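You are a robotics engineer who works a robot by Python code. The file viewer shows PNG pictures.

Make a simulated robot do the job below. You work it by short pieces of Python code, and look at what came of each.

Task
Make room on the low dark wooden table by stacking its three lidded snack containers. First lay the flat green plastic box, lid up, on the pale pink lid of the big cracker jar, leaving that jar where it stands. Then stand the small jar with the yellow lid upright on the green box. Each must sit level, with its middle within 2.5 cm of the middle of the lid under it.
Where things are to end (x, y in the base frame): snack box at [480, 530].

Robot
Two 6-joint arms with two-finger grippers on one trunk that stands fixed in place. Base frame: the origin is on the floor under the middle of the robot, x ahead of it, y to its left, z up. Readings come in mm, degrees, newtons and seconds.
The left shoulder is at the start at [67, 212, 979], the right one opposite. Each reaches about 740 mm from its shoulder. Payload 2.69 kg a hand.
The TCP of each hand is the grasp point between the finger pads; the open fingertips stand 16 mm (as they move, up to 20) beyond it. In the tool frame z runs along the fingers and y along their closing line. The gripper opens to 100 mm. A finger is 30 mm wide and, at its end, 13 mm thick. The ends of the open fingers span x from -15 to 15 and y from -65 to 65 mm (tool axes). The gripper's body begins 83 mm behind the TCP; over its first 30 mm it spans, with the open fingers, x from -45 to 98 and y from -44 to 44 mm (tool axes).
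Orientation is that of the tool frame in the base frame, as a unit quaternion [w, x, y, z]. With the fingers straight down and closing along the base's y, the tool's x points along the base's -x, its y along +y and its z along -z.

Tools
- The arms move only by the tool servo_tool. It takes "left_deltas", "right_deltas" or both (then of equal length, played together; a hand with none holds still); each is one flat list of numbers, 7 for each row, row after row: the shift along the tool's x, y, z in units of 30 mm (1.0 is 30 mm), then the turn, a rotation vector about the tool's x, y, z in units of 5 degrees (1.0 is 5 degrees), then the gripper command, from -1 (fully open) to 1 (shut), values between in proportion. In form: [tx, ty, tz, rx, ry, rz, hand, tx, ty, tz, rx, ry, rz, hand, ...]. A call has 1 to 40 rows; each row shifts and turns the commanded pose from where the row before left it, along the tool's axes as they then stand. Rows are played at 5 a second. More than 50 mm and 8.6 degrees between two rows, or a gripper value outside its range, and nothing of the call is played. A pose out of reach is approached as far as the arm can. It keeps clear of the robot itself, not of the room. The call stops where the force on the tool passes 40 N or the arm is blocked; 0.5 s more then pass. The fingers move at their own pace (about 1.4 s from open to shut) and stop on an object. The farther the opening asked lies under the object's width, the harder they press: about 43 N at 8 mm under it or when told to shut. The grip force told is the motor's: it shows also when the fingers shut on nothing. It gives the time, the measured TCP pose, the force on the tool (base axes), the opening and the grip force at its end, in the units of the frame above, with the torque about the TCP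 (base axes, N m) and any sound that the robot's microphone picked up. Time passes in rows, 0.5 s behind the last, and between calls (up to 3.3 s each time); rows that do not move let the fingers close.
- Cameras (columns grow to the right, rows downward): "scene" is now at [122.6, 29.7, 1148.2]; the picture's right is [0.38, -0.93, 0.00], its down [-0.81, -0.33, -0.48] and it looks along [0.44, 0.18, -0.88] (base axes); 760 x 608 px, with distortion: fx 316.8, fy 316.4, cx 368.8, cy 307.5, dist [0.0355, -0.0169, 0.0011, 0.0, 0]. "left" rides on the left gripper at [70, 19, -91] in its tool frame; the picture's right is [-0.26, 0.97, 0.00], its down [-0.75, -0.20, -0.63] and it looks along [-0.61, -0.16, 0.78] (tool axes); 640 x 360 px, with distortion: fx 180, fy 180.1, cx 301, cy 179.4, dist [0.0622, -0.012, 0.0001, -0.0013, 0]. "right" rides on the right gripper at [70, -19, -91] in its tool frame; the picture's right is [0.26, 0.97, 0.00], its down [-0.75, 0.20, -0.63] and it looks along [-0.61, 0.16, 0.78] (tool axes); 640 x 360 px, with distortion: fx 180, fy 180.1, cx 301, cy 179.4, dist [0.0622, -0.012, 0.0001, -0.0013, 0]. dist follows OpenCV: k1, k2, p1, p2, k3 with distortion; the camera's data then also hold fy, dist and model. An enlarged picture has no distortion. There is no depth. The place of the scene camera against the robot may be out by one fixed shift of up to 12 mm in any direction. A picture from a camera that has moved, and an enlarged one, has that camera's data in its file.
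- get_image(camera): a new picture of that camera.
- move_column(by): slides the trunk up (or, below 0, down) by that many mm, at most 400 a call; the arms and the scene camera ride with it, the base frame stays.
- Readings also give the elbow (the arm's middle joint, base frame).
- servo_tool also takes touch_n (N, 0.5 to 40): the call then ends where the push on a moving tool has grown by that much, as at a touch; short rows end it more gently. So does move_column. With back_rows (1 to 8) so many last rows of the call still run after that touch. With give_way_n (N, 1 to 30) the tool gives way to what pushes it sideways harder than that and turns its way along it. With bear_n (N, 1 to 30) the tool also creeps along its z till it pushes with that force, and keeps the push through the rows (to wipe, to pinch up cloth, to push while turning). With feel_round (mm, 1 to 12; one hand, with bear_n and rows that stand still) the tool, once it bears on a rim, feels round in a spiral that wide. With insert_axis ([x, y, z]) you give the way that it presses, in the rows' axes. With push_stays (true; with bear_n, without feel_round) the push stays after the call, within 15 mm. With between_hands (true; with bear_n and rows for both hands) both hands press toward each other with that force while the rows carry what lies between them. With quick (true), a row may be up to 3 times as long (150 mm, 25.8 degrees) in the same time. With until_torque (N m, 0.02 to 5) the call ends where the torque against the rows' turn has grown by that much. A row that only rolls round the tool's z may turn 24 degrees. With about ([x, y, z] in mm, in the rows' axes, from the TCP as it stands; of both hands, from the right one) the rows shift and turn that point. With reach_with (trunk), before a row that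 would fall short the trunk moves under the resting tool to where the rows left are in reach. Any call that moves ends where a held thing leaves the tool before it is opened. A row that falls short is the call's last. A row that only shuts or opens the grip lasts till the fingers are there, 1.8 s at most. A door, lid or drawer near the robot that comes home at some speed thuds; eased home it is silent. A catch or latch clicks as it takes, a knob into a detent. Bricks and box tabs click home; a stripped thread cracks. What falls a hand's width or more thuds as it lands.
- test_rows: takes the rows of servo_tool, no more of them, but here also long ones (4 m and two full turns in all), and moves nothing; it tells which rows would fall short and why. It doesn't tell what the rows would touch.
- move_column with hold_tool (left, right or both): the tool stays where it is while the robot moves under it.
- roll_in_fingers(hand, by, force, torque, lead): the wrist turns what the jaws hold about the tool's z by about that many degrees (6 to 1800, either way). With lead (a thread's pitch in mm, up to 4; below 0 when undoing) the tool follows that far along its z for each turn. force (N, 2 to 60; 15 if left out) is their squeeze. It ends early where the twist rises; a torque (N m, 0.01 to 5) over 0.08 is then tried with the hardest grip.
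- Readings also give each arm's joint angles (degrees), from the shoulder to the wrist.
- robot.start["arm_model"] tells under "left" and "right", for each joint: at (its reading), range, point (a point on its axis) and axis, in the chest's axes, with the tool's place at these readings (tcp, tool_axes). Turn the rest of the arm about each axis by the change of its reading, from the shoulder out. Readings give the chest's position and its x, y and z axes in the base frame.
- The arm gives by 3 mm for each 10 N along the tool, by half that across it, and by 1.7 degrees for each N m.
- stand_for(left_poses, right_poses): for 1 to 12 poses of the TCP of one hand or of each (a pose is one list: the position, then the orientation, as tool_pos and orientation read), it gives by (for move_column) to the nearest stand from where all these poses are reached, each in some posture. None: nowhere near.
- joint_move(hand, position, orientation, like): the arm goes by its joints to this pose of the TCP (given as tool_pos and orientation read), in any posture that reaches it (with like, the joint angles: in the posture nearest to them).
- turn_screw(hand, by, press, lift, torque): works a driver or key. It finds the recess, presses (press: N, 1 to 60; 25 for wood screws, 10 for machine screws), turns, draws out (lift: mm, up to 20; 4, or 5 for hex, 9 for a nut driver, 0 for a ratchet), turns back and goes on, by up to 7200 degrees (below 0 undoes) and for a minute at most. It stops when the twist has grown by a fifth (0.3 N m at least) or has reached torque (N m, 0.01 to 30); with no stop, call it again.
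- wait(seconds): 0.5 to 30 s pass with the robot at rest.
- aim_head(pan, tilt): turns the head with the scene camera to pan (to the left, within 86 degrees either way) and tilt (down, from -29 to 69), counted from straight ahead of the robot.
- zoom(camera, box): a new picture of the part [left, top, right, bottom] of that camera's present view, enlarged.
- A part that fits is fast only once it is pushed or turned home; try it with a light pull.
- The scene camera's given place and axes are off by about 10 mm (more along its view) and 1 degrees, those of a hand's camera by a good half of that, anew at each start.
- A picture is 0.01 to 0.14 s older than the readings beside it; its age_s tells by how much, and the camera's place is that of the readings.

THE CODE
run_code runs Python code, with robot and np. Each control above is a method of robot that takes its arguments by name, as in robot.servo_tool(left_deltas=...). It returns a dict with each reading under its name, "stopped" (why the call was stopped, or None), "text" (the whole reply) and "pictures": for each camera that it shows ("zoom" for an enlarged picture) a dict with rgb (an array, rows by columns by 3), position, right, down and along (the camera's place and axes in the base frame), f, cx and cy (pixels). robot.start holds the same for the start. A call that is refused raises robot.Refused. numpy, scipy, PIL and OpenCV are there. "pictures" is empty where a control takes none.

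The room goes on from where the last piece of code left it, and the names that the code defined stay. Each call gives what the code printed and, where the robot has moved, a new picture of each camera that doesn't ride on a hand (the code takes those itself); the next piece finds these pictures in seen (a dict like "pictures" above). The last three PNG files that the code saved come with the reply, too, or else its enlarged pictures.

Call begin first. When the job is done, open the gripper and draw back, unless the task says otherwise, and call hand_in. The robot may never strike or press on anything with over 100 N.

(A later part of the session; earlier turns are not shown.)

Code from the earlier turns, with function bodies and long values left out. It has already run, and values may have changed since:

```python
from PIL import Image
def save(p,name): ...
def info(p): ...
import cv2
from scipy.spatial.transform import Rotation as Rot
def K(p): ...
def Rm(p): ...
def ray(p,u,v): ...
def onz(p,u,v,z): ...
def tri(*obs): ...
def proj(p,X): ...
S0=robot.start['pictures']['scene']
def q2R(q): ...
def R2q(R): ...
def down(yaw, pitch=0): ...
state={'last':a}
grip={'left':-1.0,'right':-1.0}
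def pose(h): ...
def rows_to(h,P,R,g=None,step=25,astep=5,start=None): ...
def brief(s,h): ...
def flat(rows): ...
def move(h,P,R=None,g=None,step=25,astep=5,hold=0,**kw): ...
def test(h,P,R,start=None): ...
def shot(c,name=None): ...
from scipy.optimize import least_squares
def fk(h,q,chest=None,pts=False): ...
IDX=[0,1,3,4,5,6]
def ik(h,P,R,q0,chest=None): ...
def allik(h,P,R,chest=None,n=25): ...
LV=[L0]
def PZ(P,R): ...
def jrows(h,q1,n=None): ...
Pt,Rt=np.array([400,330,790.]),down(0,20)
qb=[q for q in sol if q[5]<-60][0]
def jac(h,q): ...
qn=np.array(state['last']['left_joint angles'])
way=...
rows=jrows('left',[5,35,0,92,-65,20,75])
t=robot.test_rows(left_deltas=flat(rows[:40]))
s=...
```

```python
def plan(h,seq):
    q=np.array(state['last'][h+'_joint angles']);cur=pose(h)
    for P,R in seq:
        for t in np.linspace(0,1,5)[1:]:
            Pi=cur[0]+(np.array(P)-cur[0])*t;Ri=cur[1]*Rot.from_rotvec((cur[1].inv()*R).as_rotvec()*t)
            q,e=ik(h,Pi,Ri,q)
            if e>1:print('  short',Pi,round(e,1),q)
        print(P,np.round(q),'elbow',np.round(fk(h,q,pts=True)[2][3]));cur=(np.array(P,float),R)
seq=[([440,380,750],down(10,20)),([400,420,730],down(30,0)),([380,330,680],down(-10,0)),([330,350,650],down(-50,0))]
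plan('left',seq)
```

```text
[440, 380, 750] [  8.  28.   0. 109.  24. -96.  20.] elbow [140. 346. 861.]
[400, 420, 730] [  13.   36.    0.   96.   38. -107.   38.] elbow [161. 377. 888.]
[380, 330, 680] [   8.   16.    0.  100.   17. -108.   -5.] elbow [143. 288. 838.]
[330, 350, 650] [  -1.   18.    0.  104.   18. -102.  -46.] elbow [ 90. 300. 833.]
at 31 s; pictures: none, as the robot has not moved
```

```python
for i,(P,R) in enumerate(seq):
    s=move('left',P,R,hold=3);print(s['left_joint angles'])
    if s['stopped']:break
    LV.append(shot('left',f'l{5+i}.png'))
```

```text
left t 34.2 pos [440.1, 377.8, 752.8] q [0.171, -0.085, 0.981, 0.017] F [0.2, -0.5, -0.4] M [-0.04, 0.0, -0.03] w 100.1 gf 0.1 stopped None
[8.8, 28.5, 0.0, 110.9, 23.9, -98.3, 21.1]
left t 36.1 pos [399.4, 421.7, 728.7] q [-0.001, -0.26, 0.966, -0.001] F [0.2, -0.1, 0.2] M [0.02, -0.02, -0.02] w 100.1 gf 0.1 stopped None
[12.8, 37.1, 0.0, 97.0, 38.9, -107.7, 38.5]
left t 38.6 pos [381.6, 328.4, 680.4] q [0.001, 0.087, 0.996, -0.001] F [0.5, 0.0, 0.2] M [0.01, 0.01, -0.02] w 100.1 gf 0.0 stopped None
[8.8, 16.0, 0.0, 101.8, 17.2, -109.7, -3.8]
left t 41.1 pos [329.1, 351.4, 650.4] q [0.0, 0.421, 0.907, -0.001] F [-1.0, -0.2, -0.2] M [0.0, -0.02, 0.04] w 100.1 gf 0.0 stopped None
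[-1.5, 18.8, 0.0, 105.4, 19.5, -103.2, -45.2]
at 41 s; pictures: scene, l6.png, l7.png, l8.png
```

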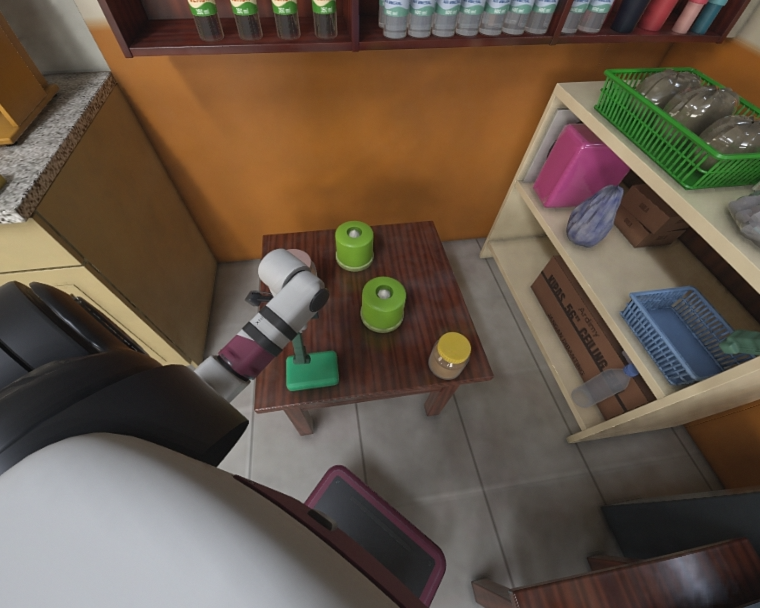

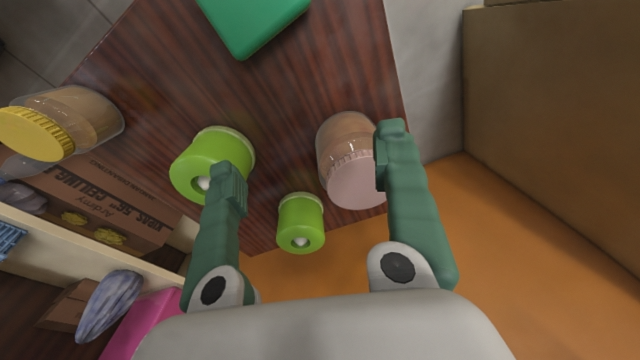

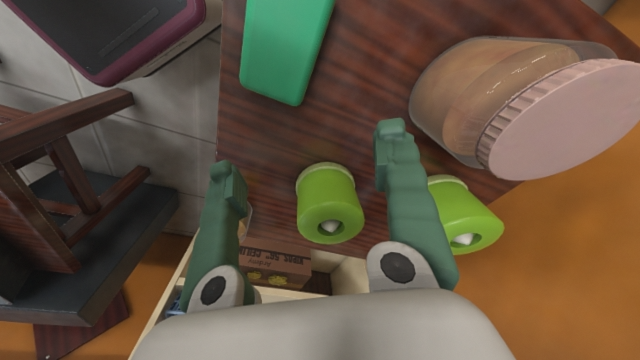

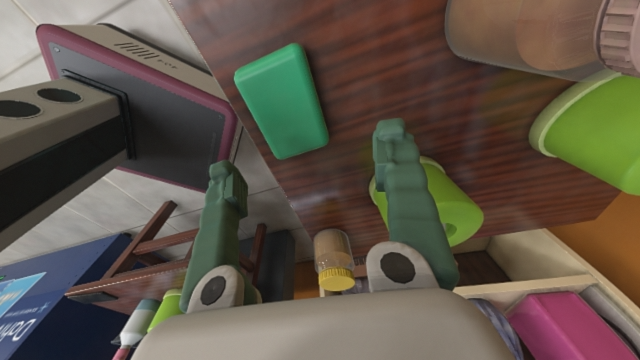

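```python
sift=cv2.SIFT_create(contrastThreshold=0.012)
mask=np.full((360,640),255,np.uint8)
cv2.fillPoly(mask,[np.array([[120,360],[150,310],[175,300],[205,155],[240,155],[255,200],[245,270],[265,292],[362,285],[362,245],[380,235],[368,180],[368,115],[412,112],[465,280],[520,360]])],0)
def feats(p):
    g=cv2.resize(cv2.cvtColor(p['rgb'],cv2.COLOR_RGB2GRAY),None,fx=2,fy=2,interpolation=cv2.INTER_CUBIC)
    k,d=sift.detectAndCompute(g,cv2.resize(mask,None,fx=2,fy=2))
    uv=(np.array([x.pt for x in k])-.5)/2
    n=cv2.undistortPoints(uv[:,None].astype(float),K(p),np.array(p['dist'],float))[:,0]
    d=np.sqrt(d/d.sum(1,keepdims=True));return uv,np.c_[n,np.ones(len(n))],d
F=[feats(p) for p in LV];print([len(f[0]) for f in F])
bf=cv2.BFMatcher();M=[]
for i in range(len(LV)):
    for j in range(i+1,len(LV)):
        for m,n in bf.knnMatch(F[i][2],F[j][2],k=2):
            if m.distance<.8*n.distance: M.append((i,j,F[i][1][m.queryIdx],F[j][1][m.trainIdx]))
I=np.array([m[0] for m in M]);Jx=np.array([m[1] for m in M]);NA=np.array([m[2] for m in M]);NB=np.array([m[3] for m in M])
NA/=np.linalg.norm(NA,axis=1,keepdims=True);NB/=np.linalg.norm(NB,axis=1,keepdims=True)
def cams(x):
    Rs=np.array([Rm(p)@Rot.from_rotvec(x[:3]).as_matrix() for p in LV]);Ts=np.array([np.array(p['position'])+Rm(p)@x[3:6] for p in LV]);return Rs,Ts
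def epi(x):
    Rs,Ts=cams(x);a=np.einsum('nij,nj->ni',Rs[I],NA);b=np.einsum('nij,nj->ni',Rs[Jx],NB);t=Ts[Jx]-Ts[I];t/=np.linalg.norm(t,axis=1,keepdims=True)
    na=np.cross(t,a);nb=np.cross(t,b)
    return (na*b).sum(1)/np.sqrt((na**2).sum(1)+(nb**2).sum(1))*180
e0=epi(np.zeros(6));ok=np.abs(e0)<6;print(len(M),ok.sum(),np.median(np.abs(e0[ok])))
sol=least_squares(lambda x:np.r_[epi(x)[ok],x[:3]/0.012*.5,x[3:]/6*.5],np.zeros(6),loss='soft_l1',f_scale=.4,x_scale=[.01]*3+[5]*3)
xL=sol.x;e1=epi(xL);print(np.degrees(xL[:3]),xL[3:],np.median(np.abs(e1[ok])),(np.abs(e1)<1).sum())
import collections;print(collections.Counter(zip(I[np.abs(e1)<1].tolist(),Jx[np.abs(e1)<1].tolist())))
```

```text
[1209, 1242, 1534, 1604, 1650, 1712, 1529, 1311, 1255, 1548]
5277 3721 0.3478157363416828
[-0.1  -0.03  0.33] [-0.69  3.75 -8.79] 0.25929040648852203 3088
Counter({(3, 4): 213, (2, 3): 211, (2, 7): 193, (0, 1): 176, (2, 4): 135, (3, 7): 126, (2, 6): 125, (6, 7): 98, (4, 7): 97, (5, 6): 95, (4, 6): 91, (5, 8): 88, (1, 2): 85, (0, 8): 79, (1, 5): 75, (3, 6): 72, (5, 7): 72, (0, 3): 71, (1, 8): 69, (2, 5): 65, (2, 8): 63, (0, 2): 58, (4, 5): 56, (1, 6): 55, (1, 7): 55, (4, 8): 55, (7, 8): 54, (0, 4): 50, (0, 5): 50, (1, 4): 50, (1, 3): 49, (6, 8): 45, (3, 8): 44, (3, 5): 38, (0, 7): 28, (0, 6): 24, (5, 9): 18, (1, 9): 14, (2, 9): 12, (7, 9): 8, (8, 9): 8, (0, 9): 7, (3, 9): 6, (4, 9): 3, (6, 9): 2})
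at 41 s; pictures: none, as the robot has not moved
```

```python
def cor(p,x=None):
    x=xL if x is None else x
    R=Rm(p)@Rot.from_rotvec(x[:3]).as_matrix();q=dict(p);q['position']=np.array(p['position'])+Rm(p)@x[3:6];q['right'],q['down'],q['along']=R.T;return q
for name,V in [('raw',LV),('cor',[cor(p) for p in LV])]:
    print(name)
    print(' BL',tri((V[0],520,164),(V[1],504,135)))
    print(' BR',tri((V[1],345,249),(V[2],274,253),(V[3],274,269),(V[4],277,246),(V[7],250,256)))
    print(' FL',tri((V[3],357,38),(V[4],344,35)))
    print(' g2',tri((V[1],379,221),(V[2],309,233),(V[3],322,265),(V[4],320,232),(V[7],301,242)))
    print(' yellow',tri((V[2],104,177),(V[3],160,206),(V[4],189,173),(V[5],229,152),(V[9],337,282)))
    print(' pink',tri((V[2],342,178),(V[4],358,197),(V[3],369,236)))
    print(' box',tri((V[0],302,108),(V[1],279,69),(V[3],304,123),(V[4],303,104),(V[9],280,101)))
CV=[cor(p) for p in LV]
# table plane from matches
Rs,Ts=cams(xL);X=[]
for k in np.where(np.abs(e1)<.7)[0]:
    a=Rs[I[k]]@NA[k];b=Rs[Jx[k]]@NB[k]
    if a@b>np.cos(np.radians(12)):continue
    A=np.eye(3)-np.outer(a,a);B=np.eye(3)-np.outer(b,b);X.append(np.linalg.solve(A+B,A@Ts[I[k]]+B@Ts[Jx[k]]))
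X=np.array(X);m=(X[:,0]>200)&(X[:,0]<900)&(X[:,1]>0)&(X[:,1]<750)&(X[:,2]>350)&(X[:,2]<750)
print(np.histogram(X[m,2],bins=np.arange(400,700,5)))
print(np.histogram(X[:,2],bins=np.arange(-50,50,5)))
```

```text
raw
 BL (array([591.4, 824. , 460.5]), [0.0, 0.0])
 BR (array([1033.1,  391.8,  456.9]), [0.9, 0.5, 2.6, 3.1, 2.5])
 FL (array([157.9, 387.2, 456.8]), [0.2, 0.2])
 g2 (array([698.3, 501.7, 580. ]), [4.0, 1.3, 1.9, 3.0, 1.6])
 yellow (array([545.4,  72.2, 571.8]), [0.8, 4.4, 5.0, 7.0, 0.9])
 pink (array([479.4, 538.5, 608.4]), [0.8, 3.1, 3.1])
 box (array([307. , 338.8, 482.7]), [2.7, 3.1, 4.0, 4.4, 4.2])
cor
 BL (array([591.1, 822.6, 472.6]), [0.1, 0.1])
 BR (array([1035.7,  388.6,  464.9]), [1.9, 0.3, 2.3, 3.1, 3.0])
 FL (array([156.2, 389.2, 458.8]), [0.2, 0.2])
 g2 (array([699.8, 500.4, 588.4]), [3.2, 1.2, 2.1, 2.9, 1.3])
 yellow (array([542.7,  70.6, 579.4]), [0.2, 4.5, 4.3, 4.2, 2.9])
 pink (array([478.7, 537.3, 618.1]), [1.0, 2.8, 3.6])
 box (array([306.2, 339.1, 488. ]), [2.6, 3.4, 4.7, 4.6, 4.5])
(array([ 1,  0,  0,  0,  0,  1,  0,  0,  0,  1,  0,  1,  2,  1,  7, 22,  7, 10,  4,  2,  7,  4,  3,  2,  1,  0,  0,  2,  1,  2,  0,  0,  2,  1,  1,  4,  4,  3,
        3,  4,  1,  0,  0,  1,  0,  0,  0,  0,  0,  0,  0,  0,  0,  0,  0,  0,  2,  0,  0]), array([400, 405, 410, 415, 420, 425, 430, 435, 440, 445, 450, 455, 460, 465, 470, 475, 480, 485, 490, 495, 500, 505, 510, 515, 520, 525, 530, 535, 540, 545,
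       550, 555, 560, 565, 570, 575, 580, 585, 590, 595, 600, 605, 610, 615, 620, 625, 630, 635, 640, 645, 650, 655, 660, 665, 670, 675, 680, 685, 690, 695]))
(array([0, 0, 0, 0, 0, 0, 0, 0, 0, 0, 0, 0, 0, 0, 0, 0, 0, 0, 0]), array([-50, -45, -40, -35, -30, -25, -20, -15, -10,  -5,   0,   5,  10,  15,  20,  25,  30,  35,  40,  45]))
at 41 s; pictures: none, as the robot has not moved
```

```python
def zoom(c,box,name):
    p=robot.zoom(camera=c,box=box)['pictures']['zoom'];save(p,name);return p
B1=zoom('left',[170,30,420,170],'b1.png')
B2=zoom('scene',[265,330,365,410],'b2.png')
Y1=zoom('scene',[400,320,500,400],'y1.png')
```

```text
at 41 s; pictures: b1.png, b2.png, y1.png
```

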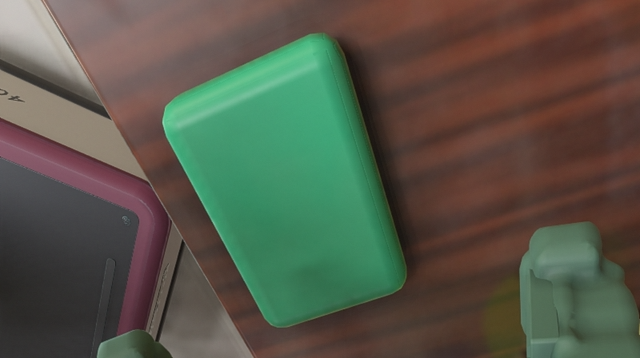

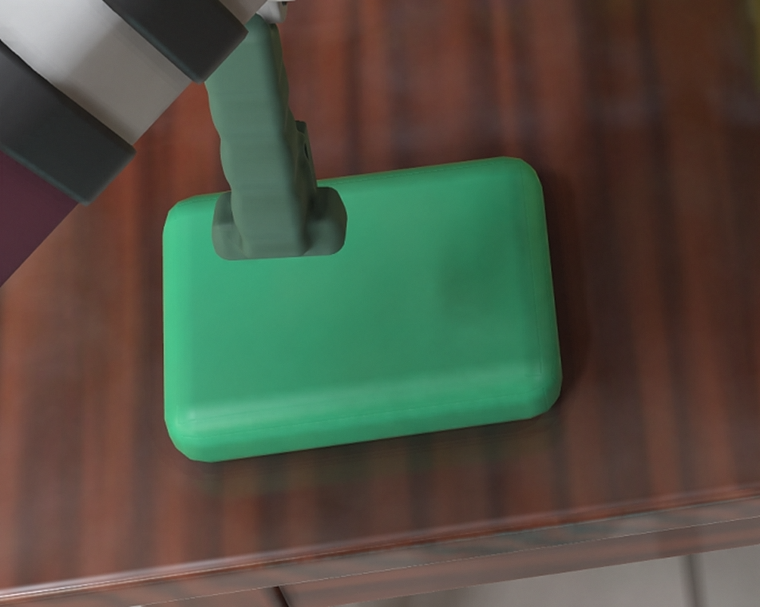

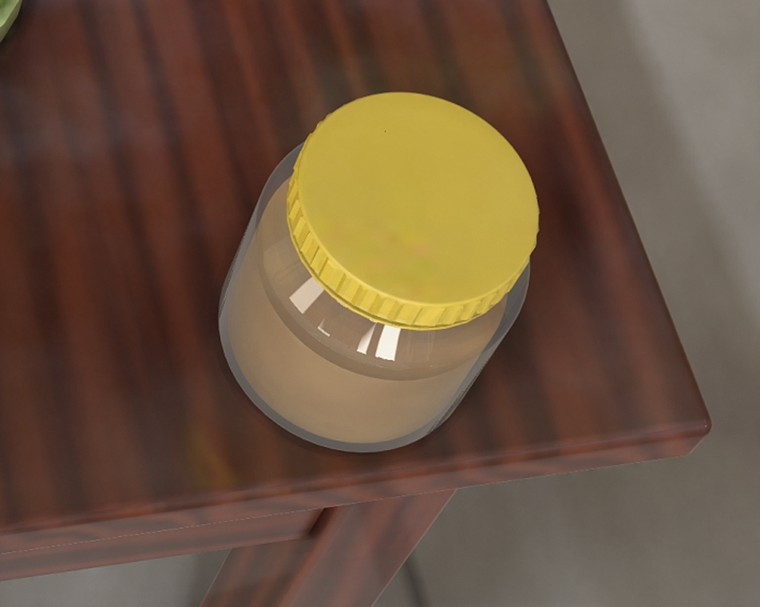

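```python
def seg(p,kind,X):
    hsv=cv2.cvtColor(cv2.GaussianBlur(p['rgb'],(3,3),0.6),cv2.COLOR_RGB2HSV).astype(int);h,s_,v=hsv[...,0],hsv[...,1],hsv[...,2]
    if kind=='box': m=(h>58)&(h<88)&(s_>105)&(v>55)
    if kind=='yel': m=(h>19)&(h<32)&(s_>125)&(v>90)
    m=cv2.morphologyEx(m.astype(np.uint8),cv2.MORPH_OPEN,np.ones((3,3),np.uint8))
    n,lab=cv2.connectedComponents(m);u,v_=np.round(proj(p,X)[0]).astype(int)
    if not(0<=u<m.shape[1] and 0<=v_<m.shape[0]) or lab[v_,u]==0:return None
    mm=(lab==lab[v_,u]).astype(np.uint8)
    c=max(cv2.findContours(mm,cv2.RETR_EXTERNAL,cv2.CHAIN_APPROX_NONE)[0],key=len)[:,0].astype(float)
    if c[:,0].min()<1 or c[:,1].min()<1 or c[:,0].max()>m.shape[1]-2 or c[:,1].max()>m.shape[0]-2:return None
    return c
TH=np.linspace(0,2*np.pi,48,endpoint=False);DIRS=np.c_[np.cos(TH),np.sin(TH)]
sph=np.array([[np.cos(a)*np.cos(b),np.sin(a)*np.cos(b),np.sin(b)] for a in np.linspace(0,2*np.pi,16,endpoint=False) for b in np.linspace(-np.pi/2,np.pi/2,9)])
def boxpts(x,r=9):
    cx,cy,yaw,L,W,z0,z1=x[:7]
    c=np.array([[sx*(L/2-r),sy*(W/2-r),z] for sx in(-1,1) for sy in(-1,1) for z in(z0+r,z1-r)])
    P=(c[:,None]+sph[None]*r).reshape(-1,3)
    return Rot.from_euler('z',yaw,degrees=True).apply(P)+[cx,cy,0]
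def cylpts(cx,cy,r,z0,z1):
    a=np.linspace(0,2*np.pi,72,endpoint=False)
    return np.r_[np.c_[cx+r*np.cos(a),cy+r*np.sin(a),a*0+z0],np.c_[cx+r*np.cos(a),cy+r*np.sin(a),a*0+z1]]
def silres(obs,P):
    return np.concatenate([((proj(p,P)@DIRS.T).max(0)-(c@DIRS.T).max(0)-.5)/p['f']*np.linalg.norm(P.mean(0)-p['position']) for p,c in obs])
for name,V in [('raw',LV+[B1]),('cor',CV+[cor(B1)])]:
    obs=[(p,seg(p,'box',[306,339,488])) for p in V];print([o[1] is not None for o in obs]);obs=[o for o in obs if o[1] is not None]
    f=least_squares(lambda x:silres(obs,boxpts(x)),[306,339,-50,120,80,465,495],loss='soft_l1');print(name,f.x,np.abs(f.fun).reshape(len(obs),-1).mean(1))
    obs=[(p,seg(p,'yel',[543,71,575])) for p in V];print([o[1] is not None for o in obs]);obs=[o for o in obs if o[1] is not None]
    f=least_squares(lambda x:silres(obs,cylpts(*x)),[543,71,35,560,578],loss='soft_l1');print(name,f.x,np.abs(f.fun).reshape(len(obs),-1).mean(1))
```

```text
[True, True, False, True, True, False, False, False, False, True, True]
raw [314.56 335.02 -44.59 123.28  84.05 465.87 505.95] [1.18 0.78 1.16 1.06 0.79 0.99]
[False, False, True, True, True, True, True, False, False, True, False]
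raw [547.17  72.42  37.45 559.45 578.77] [1.28 1.62 2.17 3.1  5.73 4.44]
[True, True, False, True, True, False, False, False, False, True, True]
cor [313.64 335.2  -44.85 125.23  85.44 475.25 510.57] [0.95 0.73 0.9  0.99 0.63 0.85]
[False, False, True, True, True, True, True, False, False, True, False]
cor [543.81  70.44  37.49 566.97 586.71] [1.27 1.34 1.85 1.27 2.9  2.37]
at 41 s; pictures: none, as the robot has not moved
```

```python
s=move('left',[314,335,590],down(-45),hold=2)
s=robot.move_column(by=-70,hold_tool='left');state['last']=s;brief(s,'left');print(s['chest position'],s['left_joint angles'])
s=move('left',[314,335,560],down(-45),hold=3);print(s['left_joint angles'])
LV.append(shot('left'))
def overlay(p,sets,name,scale=2):
    im=cv2.resize(p['rgb'],None,fx=scale,fy=scale,interpolation=cv2.INTER_CUBIC).copy()
    for P,col,hull in sets:
        uv=(proj(p,P)+.5)*scale-.5
        if hull: cv2.polylines(im,[cv2.convexHull(uv.astype(np.float32)).astype(np.int32)],True,col,1)
        else:
            for u in uv: cv2.circle(im,tuple(np.round(u).astype(int).tolist()),2,col,-1)
    Image.fromarray(im).save(name)
BX=[313.6,335.2,-44.85,125.2,85.4,475,510.5]
B3=zoom('left',[150,0,470,240],'b3.png')
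P,R=pose('left');tips=R.apply([[x,y,16] for x in(-15,15) for y in(-63,-50,50,63)])+P
overlay(cor(B3),[(boxpts(BX),(255,0,0),True),(tips,(255,255,0),False)],'o.png')
overlay(B3,[(boxpts([314.56,335.02,-44.59,123.28,84.05,465.87,505.95]),(255,0,0),True),(tips,(255,255,0),False)],'o2.png')
```

```text
left t 42.3 pos [314.7, 335.6, 589.2] q [0.0, 0.385, 0.923, 0.004] F [0.2, -0.5, 0.5] M [-0.02, 0.03, 0.01] w 100.1 gf 0.0 stopped None
left t 43.9 pos [314.6, 335.8, 589.7] q [0.0, 0.385, 0.923, 0.004] F [0.0, -0.1, -0.7] M [0.03, 0.0, -0.01] w 100.1 gf 0.1 stopped None
[0.7, -0.2, 1031.7] [-4.0, 15.2, 0.0, 111.2, 15.4, -106.5, -40.9]
left t 44.9 pos [314.2, 335.5, 559.1] q [0.001, 0.381, 0.925, -0.003] F [-0.2, 0.1, 1.2] M [0.0, 0.03, -0.01] w 100.1 gf 0.0 stopped None
[-4.3, 13.6, 0.0, 104.3, 14.1, -99.7, -42.6]
at 45 s; pictures: scene, b3.png, o.png, o2.png
```

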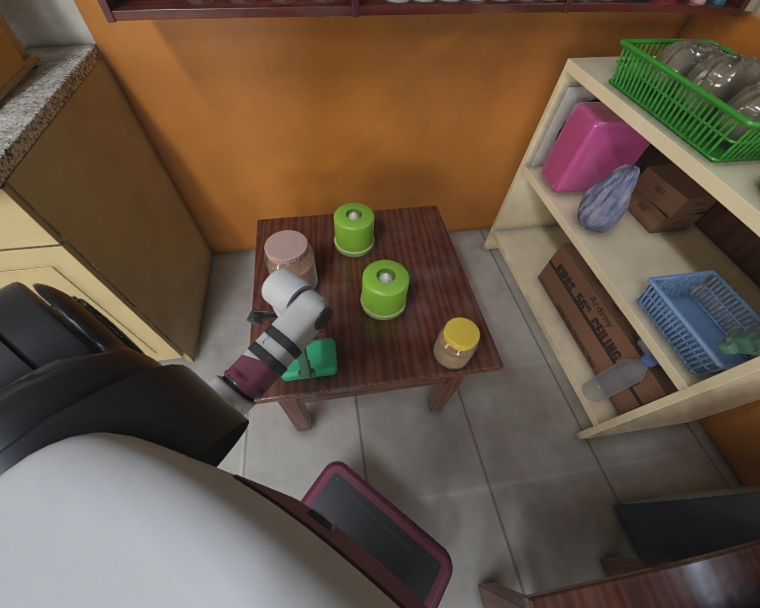

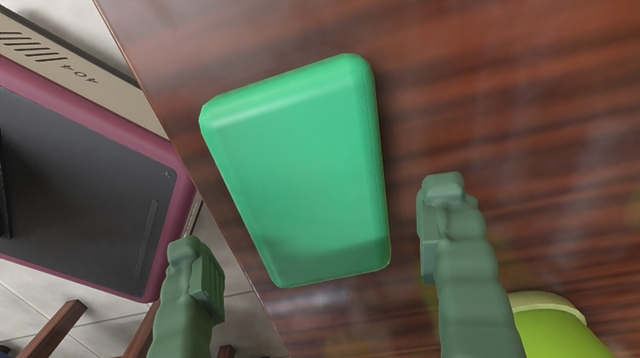

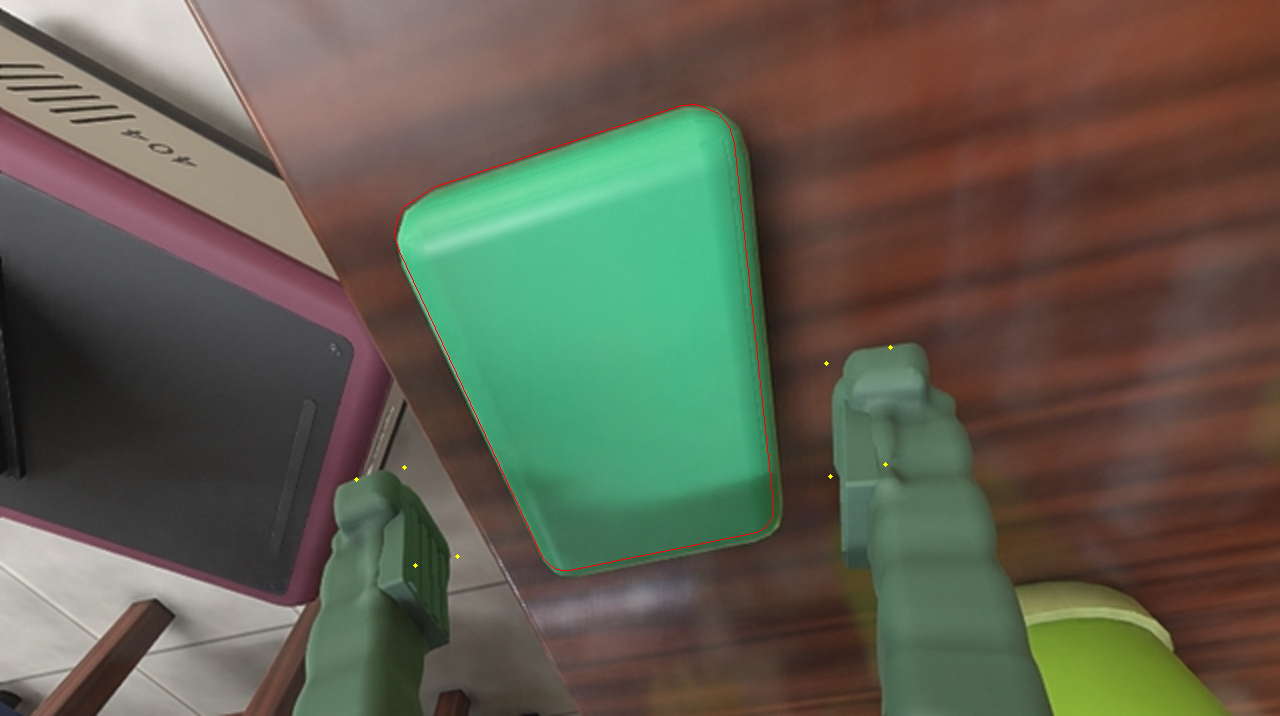

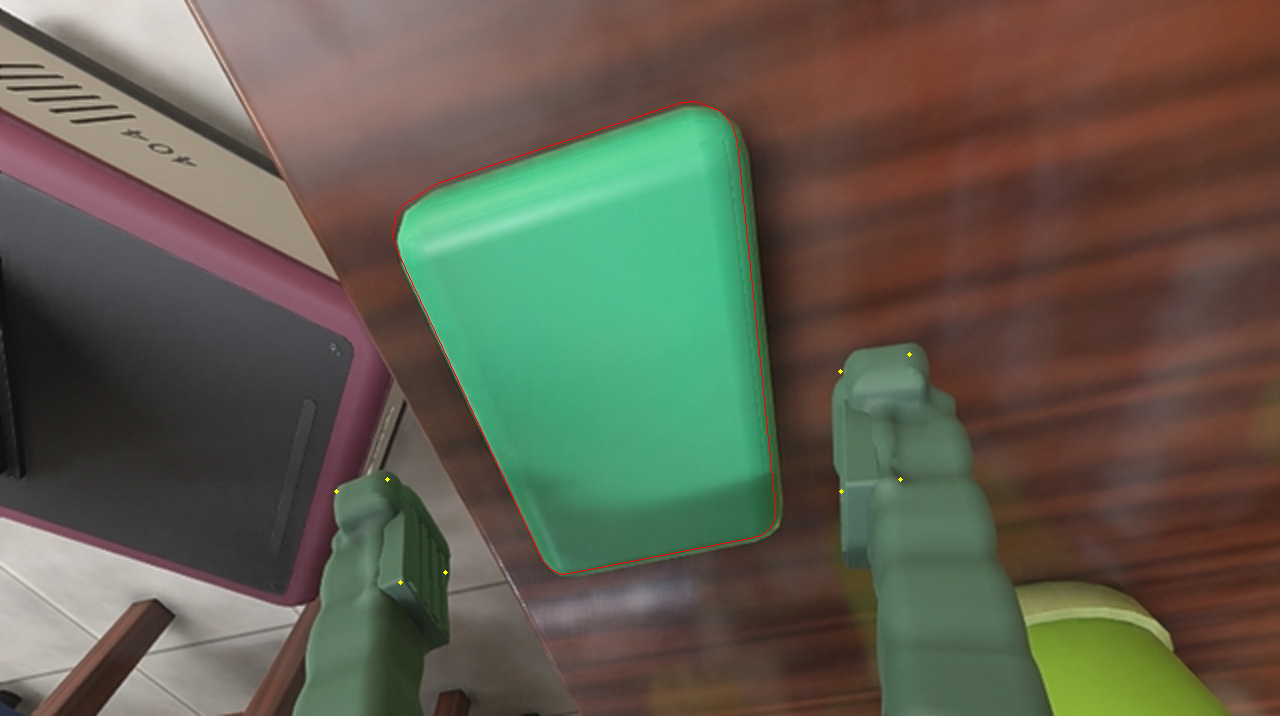

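```python
s=move('left',[314.8,335.4,515],down(-44.7),step=10,touch_n=4)
B4=zoom('left',[150,40,470,280],'b4.png')
if not s['stopped']:
    s=move('left',[314.8,335.4,470],down(-44.7),step=2.5,touch_n=3);print(s['text'][:400])
    B5=zoom('left',[150,40,470,280],'b5.png')
```

```text
left t 47.2 pos [312.7, 333.6, 516.6] q [-0.003, 0.381, 0.925, 0.0] F [0.3, 0.2, 0.0] M [-0.02, -0.03, 0.05] w 100.1 gf 0.1 stopped None
left t 49.0 pos [316.5, 334.7, 502.3] q [-0.003, 0.381, 0.925, 0.0] F [-0.3, 0.8, -0.4] M [-0.01, -0.02, -0.02] w 100.1 gf 0.3 stopped stopped in row 7 (left hand): the force on the tool changed by as much as was asked; the commanded pose now lies on the row's line, as far along as the tool got
time_s: 49.0
left_tool_pos: [316.5, 334.7, 502.3]
left_orientation: [-0.003, 0.381, 0.925, 0.0]
left_ft_force: [-0.3, 0.8, -0.4]
left_moment: [-0.01, -0.02, -0.02]
left_width: 100.1
left_finger_force: 0.3
left_joint angles: [-2.7, 11.2, 0.0, 89.2, 11.1, -87.0, -45.7]
left_elbow: [84.4, 270.9, 745.8]
right_tool_pos: [541.0, -283.3, 845.1]
right_orientation: [0.19, 0.166, 0.965, 0.069]
right_ft_forc
at 49 s; pictures: scene, b4.png, b5.png
```

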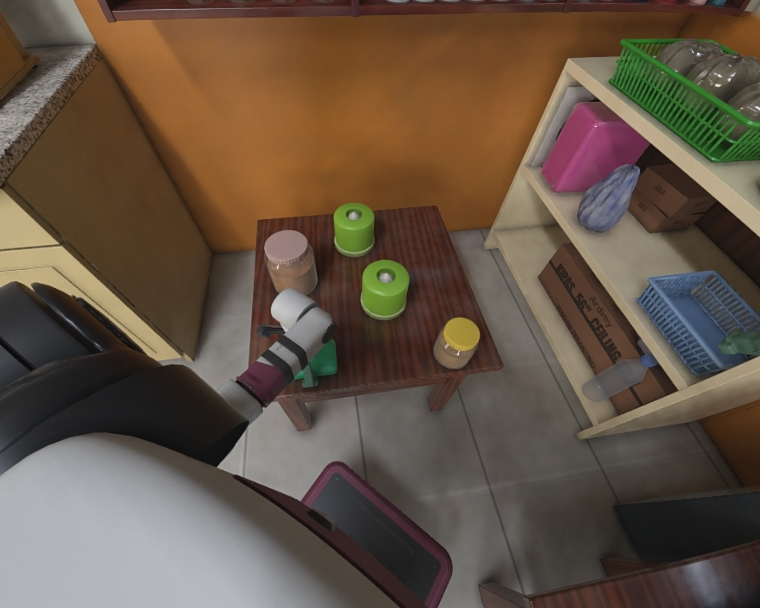

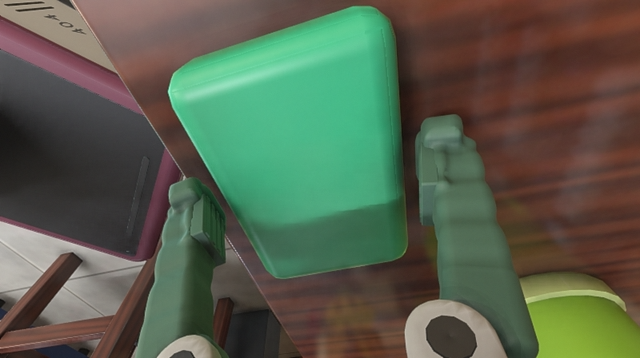

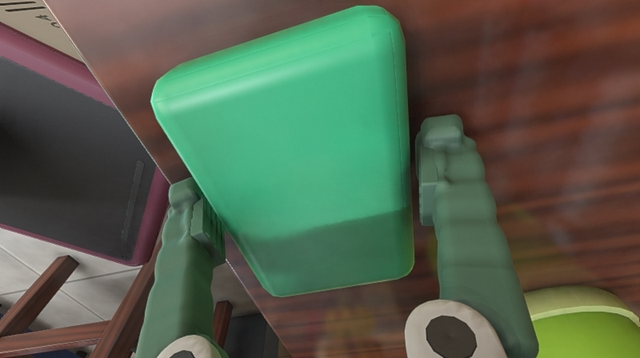

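```python
obs=[(p,seg(p,'box',[314,335,495])) for p in LV+[B1,B3,B4,B5]];print([o[1] is not None for o in obs]);obs=[o for o in obs if o[1] is not None]
f=least_squares(lambda x:silres(obs,boxpts(x)),[314,335,-45,123,84,465,505],loss='soft_l1');print(f.x,np.abs(f.fun).reshape(len(obs),-1).mean(1))
bx=f.x
for p in (B3,B4,B5):
    o=[(p,seg(p,'box',[314,335,495]))]
    g=least_squares(lambda x:silres(o,boxpts(np.r_[x[:3],bx[3:5],bx[5:7]+x[3]])),[314,335,-45,0],loss='soft_l1');print(g.x,np.abs(g.fun).mean())
P,R=pose('left');print(R.inv().apply(np.r_[g.x[:2],bx[6]+g.x[3]]-P))
B6=zoom('left',[180,130,300,230],'b6.png');B7=zoom('left',[320,100,440,200],'b7.png');B8=zoom('scene',[270,325,360,400],'b8.png')
```

```text
[True, True, False, True, True, False, False, False, False, True, True, True, True, True, True]
[315.1  334.84 -44.68 123.24  84.84 465.64 504.25] [1.29 0.79 1.23 1.24 0.78 0.79 1.08 0.76 0.4  1.97]
[315.93 334.34 -44.77  -0.12] 0.2319305243012754
[315.18 335.05 -44.75  -0.33] 0.3095026451336236
[315.46 335.43 -44.34  -0.91] 1.754104983229362
[ 1.26 -0.22 -1.04]
at 49 s; pictures: b6.png, b7.png, b8.png
```

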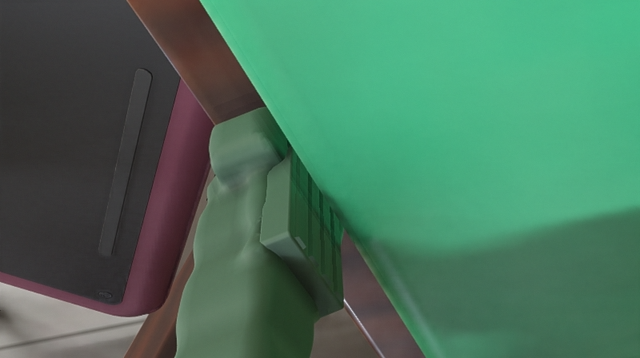

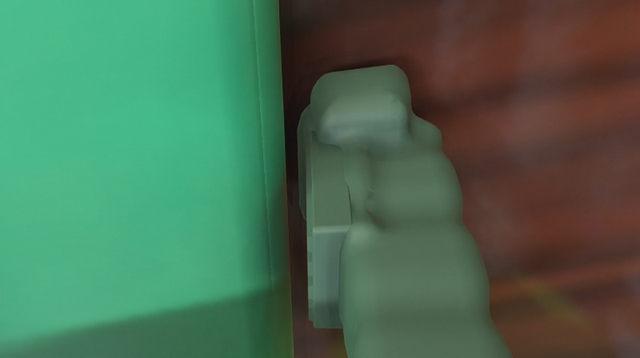

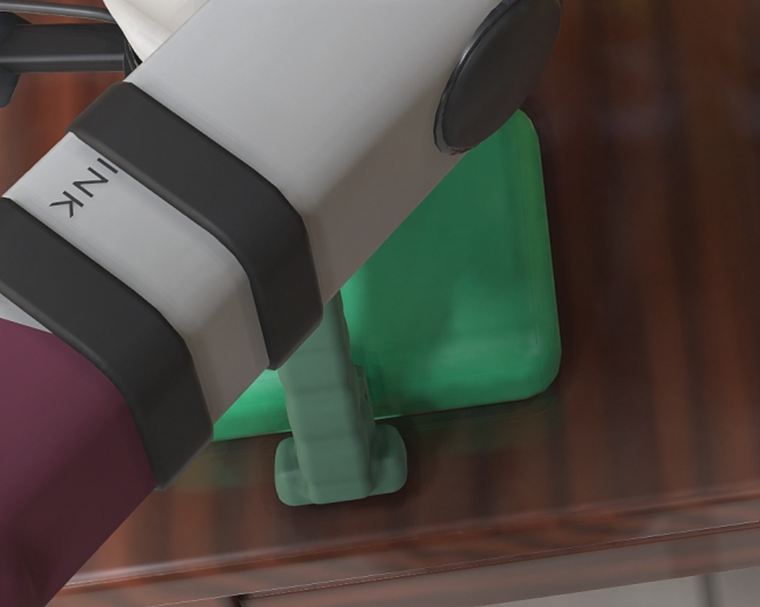

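```python
s=move('left',[315.6,335.0,475],down(-44.7),step=1.5,touch_n=5)
s=robot.wait(seconds=0.6);state['last']=s;brief(s,'left')
B7=zoom('left',[320,100,440,200],'b7.png')
```

```text
left t 50.2 pos [315.1, 335.4, 503.4] q [-0.002, 0.381, 0.925, 0.001] F [-0.1, -0.5, 0.3] M [0.03, -0.01, 0.02] w 100.4 gf 0.2 stopped stopped in row 3 (left hand): the force on the tool changed by as much as was asked; the commanded pose now lies on the row's line, as far along as the tool got
left t 50.8 pos [315.1, 335.4, 503.4] q [-0.002, 0.381, 0.925, 0.001] F [0.0, 0.8, 0.1] M [0.06, -0.04, -0.02] w 100.4 gf 0.7 stopped None
at 51 s; pictures: scene, b7.png
```

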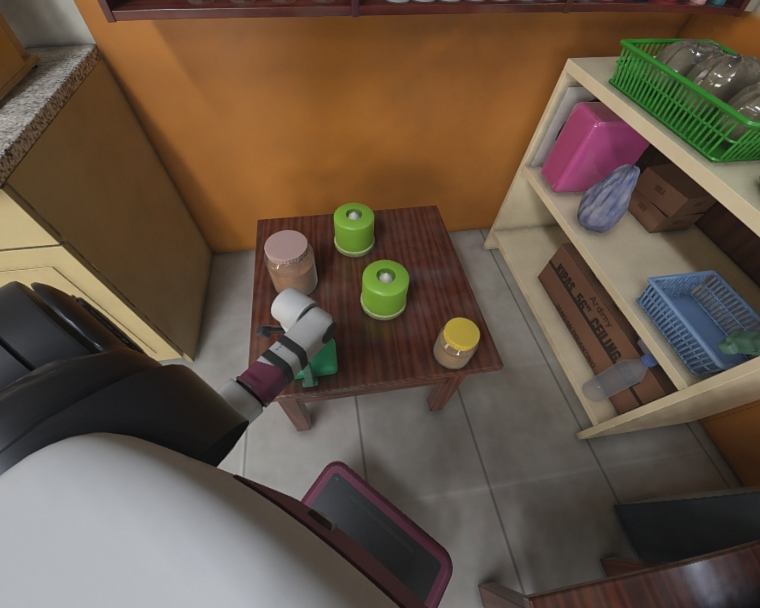

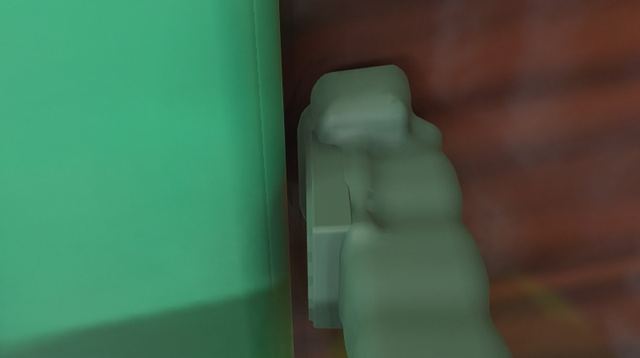

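```python
P,R=pose('left');tips=R.apply([[x,y,16] for x in(-15,15) for y in(-65,-52,52,65)])+P
overlay(B8,[(boxpts(bx),(255,0,0),True),(tips,(255,255,0),False)],'o.png',1)
overlay(B2,[(boxpts(bx),(255,0,0),True)],'o2.png',1)
print(B2['position'],B8['position'],B2['f'],B8['f'])
B9=zoom('left',[180,60,440,260],'b9.png')
overlay(B9,[(boxpts(bx),(255,0,0),True),(tips,(255,255,0),False)],'o3.png',2)
import os;os.remove('b9.png')
```

```text
[ 122.    50.1 1278. ] [ 121.9   50.1 1209.8] 2409.2 2567.6
at 51 s; pictures: o.png, o2.png, o3.png
```

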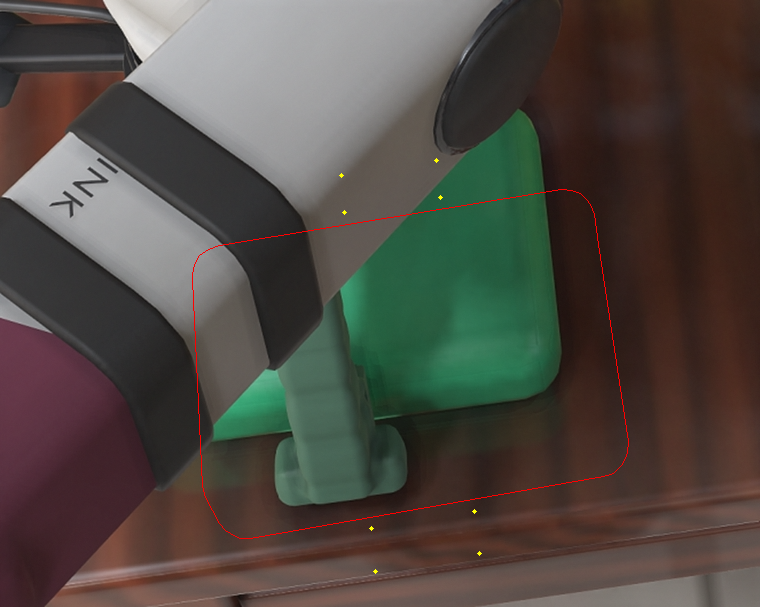

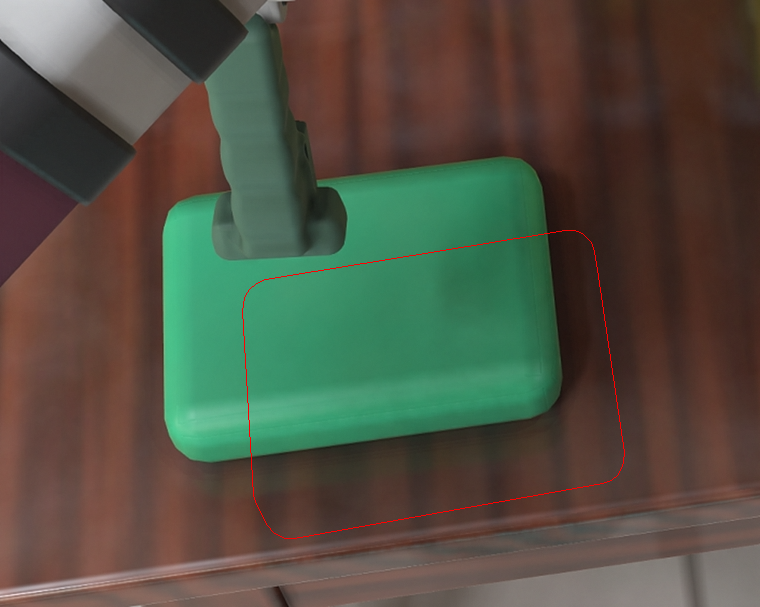

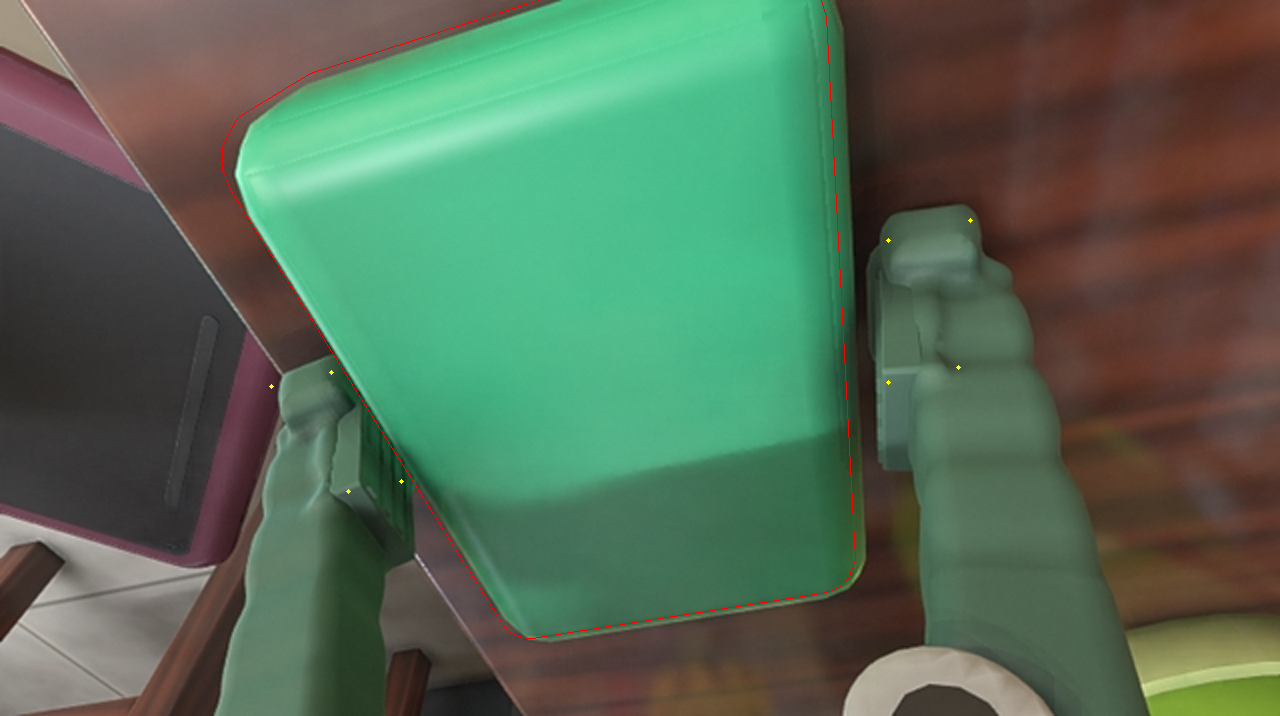

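```python
def lineplane(p,a,b):
    o,d1=ray(p,*a);_,d2=ray(p,*b);n=np.cross(d1,d2);return o,n/np.linalg.norm(n)
o1,n1=lineplane(B3,(94,0),(290,357.5));
for uv in [(10,0),(262,357.5)]:
    o,d=ray(B9,*uv);print('edge',o+d*((o1-o)@n1)/(d@n1))
# pad corners in the tool frame from symmetry
P,R=pose('left')
for uv,y in [((970/2,207/2),65),((280/2,380/2),-65),((880/2,468/2),50),((414/2,553/2),-50),((880/2,368/2),50),((360/2,490/2),-50)]:
    o,d=ray(B9,*uv);o=R.inv().apply(o-P);d=R.inv().apply(d);print(y,o+d*(y-o[1])/d[1])
s=move('left',[315,335,545],down(-44.7),step=10)
# bare table beside the box, fingers still open
s=move('left',[400,260,545],down(-44.7),step=20)
T1=shot('left','t1.png')
```

```text
edge [204.1  339.9  469.78]
edge [371.76 174.54 468.17]
65 [17.02 65.   16.37]
-65 [ 13.99 -65.    19.23]
50 [-37.03  50.    14.73]
-50 [-24.81 -50.     2.89]
50 [-9.99 50.   14.16]
-50 [ -2.67 -50.     0.31]
left t 52.2 pos [313.8, 335.2, 542.7] q [0.002, 0.382, 0.924, 0.001] F [-0.3, -0.5, -0.4] M [0.01, 0.01, 0.03] w 100.4 gf 0.3 stopped None
left t 53.8 pos [400.8, 259.1, 546.4] q [0.001, 0.382, 0.924, 0.001] F [0.4, -0.4, -0.1] M [-0.01, 0.01, 0.03] w 100.4 gf 0.4 stopped None
at 54 s; pictures: scene, t1.png
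```

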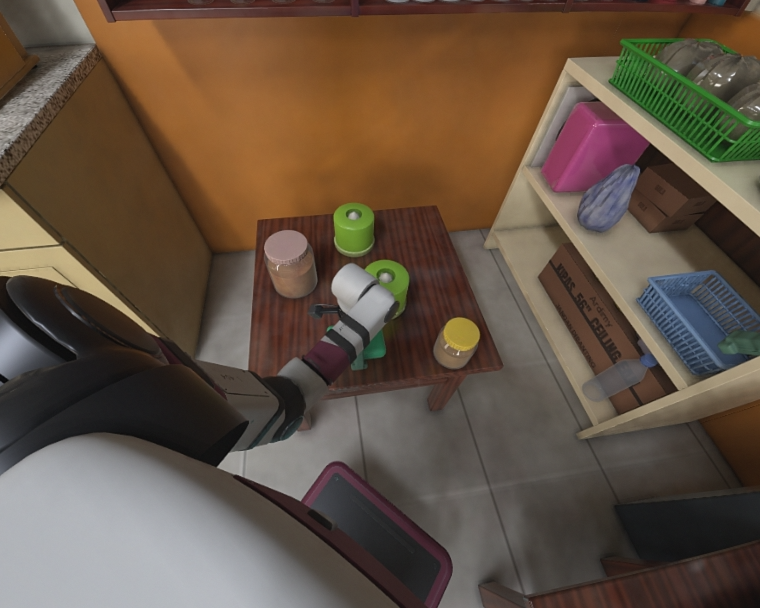

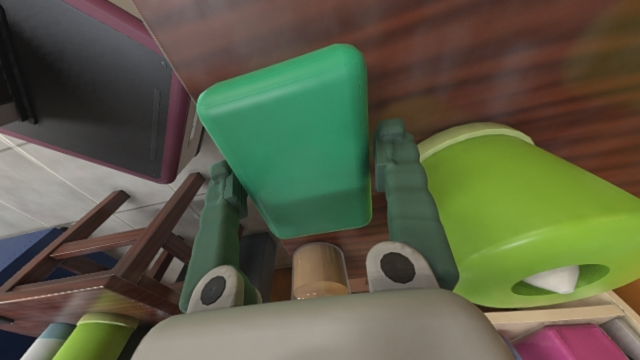

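```python
s=move('left',[400,260,500],down(-44.7),step=3,touch_n=3)
T2=zoom('left',[150,20,470,280],'t2.png')
a=robot.aim_head(pan=-25,tilt=45);state['last']=a
g=shot('scene');u=proj(g,state['last']['right_tool_pos'])[0];print(u)
G=zoom('scene',[int(u[0]-110),int(u[1]-110),int(u[0]+110),int(u[1]+66)],'g.png')
a=robot.aim_head(pan=35,tilt=55);state['last']=a
```

```text
left t 57.7 pos [399.0, 260.2, 503.0] q [-0.001, 0.377, 0.926, 0.0] F [0.8, 0.6, 0.4] M [0.03, -0.03, 0.03] w 100.4 gf 0.3 stopped stopped in row 16 (left hand): the force on the tool changed by as much as was asked; the commanded pose now lies on the row's line, as far along as the tool got
[395.04 276.56]
at 61 s; pictures: scene, t2.png, g.png
```

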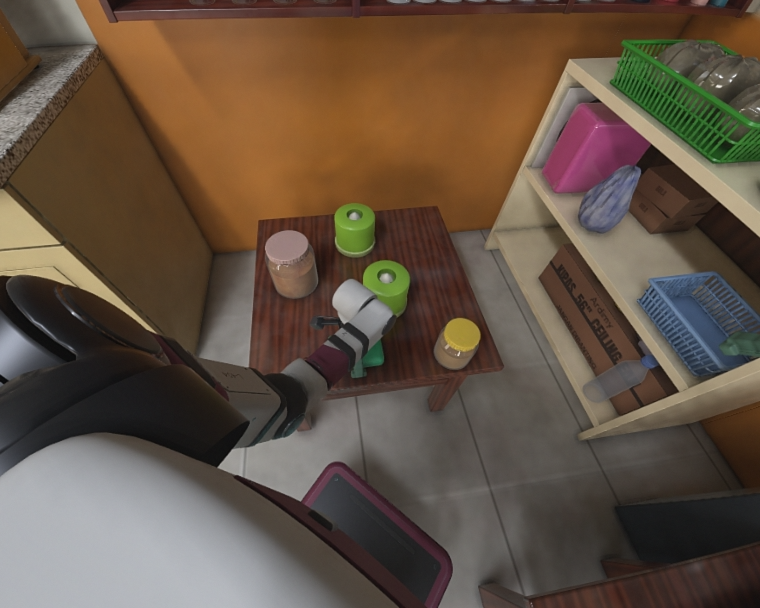

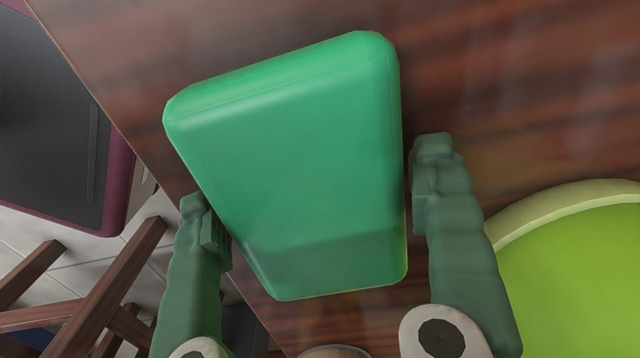

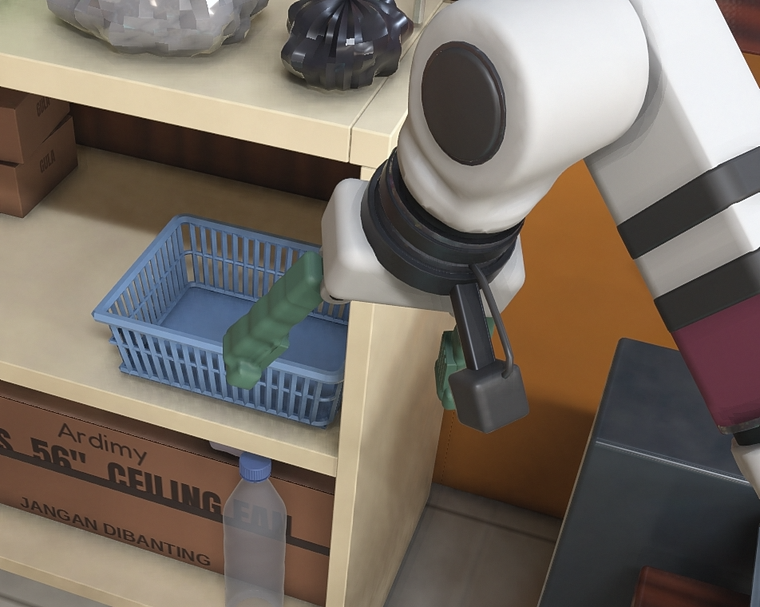

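```python
def setgrip(h,w,n=5):
    grip[h]=float(np.clip(1-w/50,-1,1))
    s=robot.servo_tool(**{h+'_deltas':flat([[0]*6+[grip[h]]]*n)});state['last']=s;brief(s,h);return s
def boxrel(p):
    # box centre/top in the tool frame from the near end's silhouette
    P,R=pose('left');c=seg(p,'box',P+[0,0,-8])
    if c is None: print('no seg');return
    o=[(p,c)];yaw0=np.degrees(np.arctan2(*(-R.apply([1,0,0]))[[1,0]]))
    g=least_squares(lambda x:silres(o,boxpts(np.r_[x[:3],bx[3:5],x[3]-38,x[3]])),[P[0],P[1],yaw0,P[2]],loss='soft_l1')
    print('box',g.x,'in tool',R.inv().apply(np.r_[g.x[:2],g.x[3]]-P),'res',round(np.abs(g.fun).mean(),2));return g.x
BOXW=[150,20,470,280]
boxrel(T2)
s=move('left',[399,260.2,509],down(-44.7),step=3,hold=1)
T3=zoom('left',BOXW,'t3.png');boxrel(T3)
setgrip('left',92,10)
T4=zoom('left',BOXW,'t4.png');boxrel(T4)
setgrip('left',100,6)
T5=zoom('left',BOXW,'t5.png');boxrel(T5)
```

```text
box [400.65 260.77 -44.28 502.78] in tool [-0.71  1.5   0.22] res 0.38
left t 61.9 pos [398.7, 260.0, 509.6] q [0.0, 0.383, 0.924, -0.002] F [0.5, -0.2, 0.2] M [-0.01, 0.0, 0.01] w 100.4 gf 0.0 stopped None
box [399.08 259.51 -44.68 510.71] in tool [-0.62 -0.08 -1.11] res 0.42
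left t 64.7 pos [398.9, 259.5, 508.1] q [0.0, 0.383, 0.924, -0.002] F [-0.2, -0.4, -0.4] M [0.02, 0.01, -0.01] w 99.7 gf 35.1 stopped None
box [400.88 258.89 -44.71 509.37] in tool [-1.83  0.96 -1.27] res 0.4
left t 66.1 pos [399.0, 259.3, 510.3] q [0.0, 0.383, 0.924, -0.002] F [0.5, 0.2, 0.1] M [-0.02, 0.03, -0.03] w 99.7 gf 0.1 stopped None
box [401.33 260.17 -44.17 503.92] in tool [-1.02  2.29  6.38] res 0.47
at 66 s; pictures: scene, t3.png, t4.png, t5.png
```

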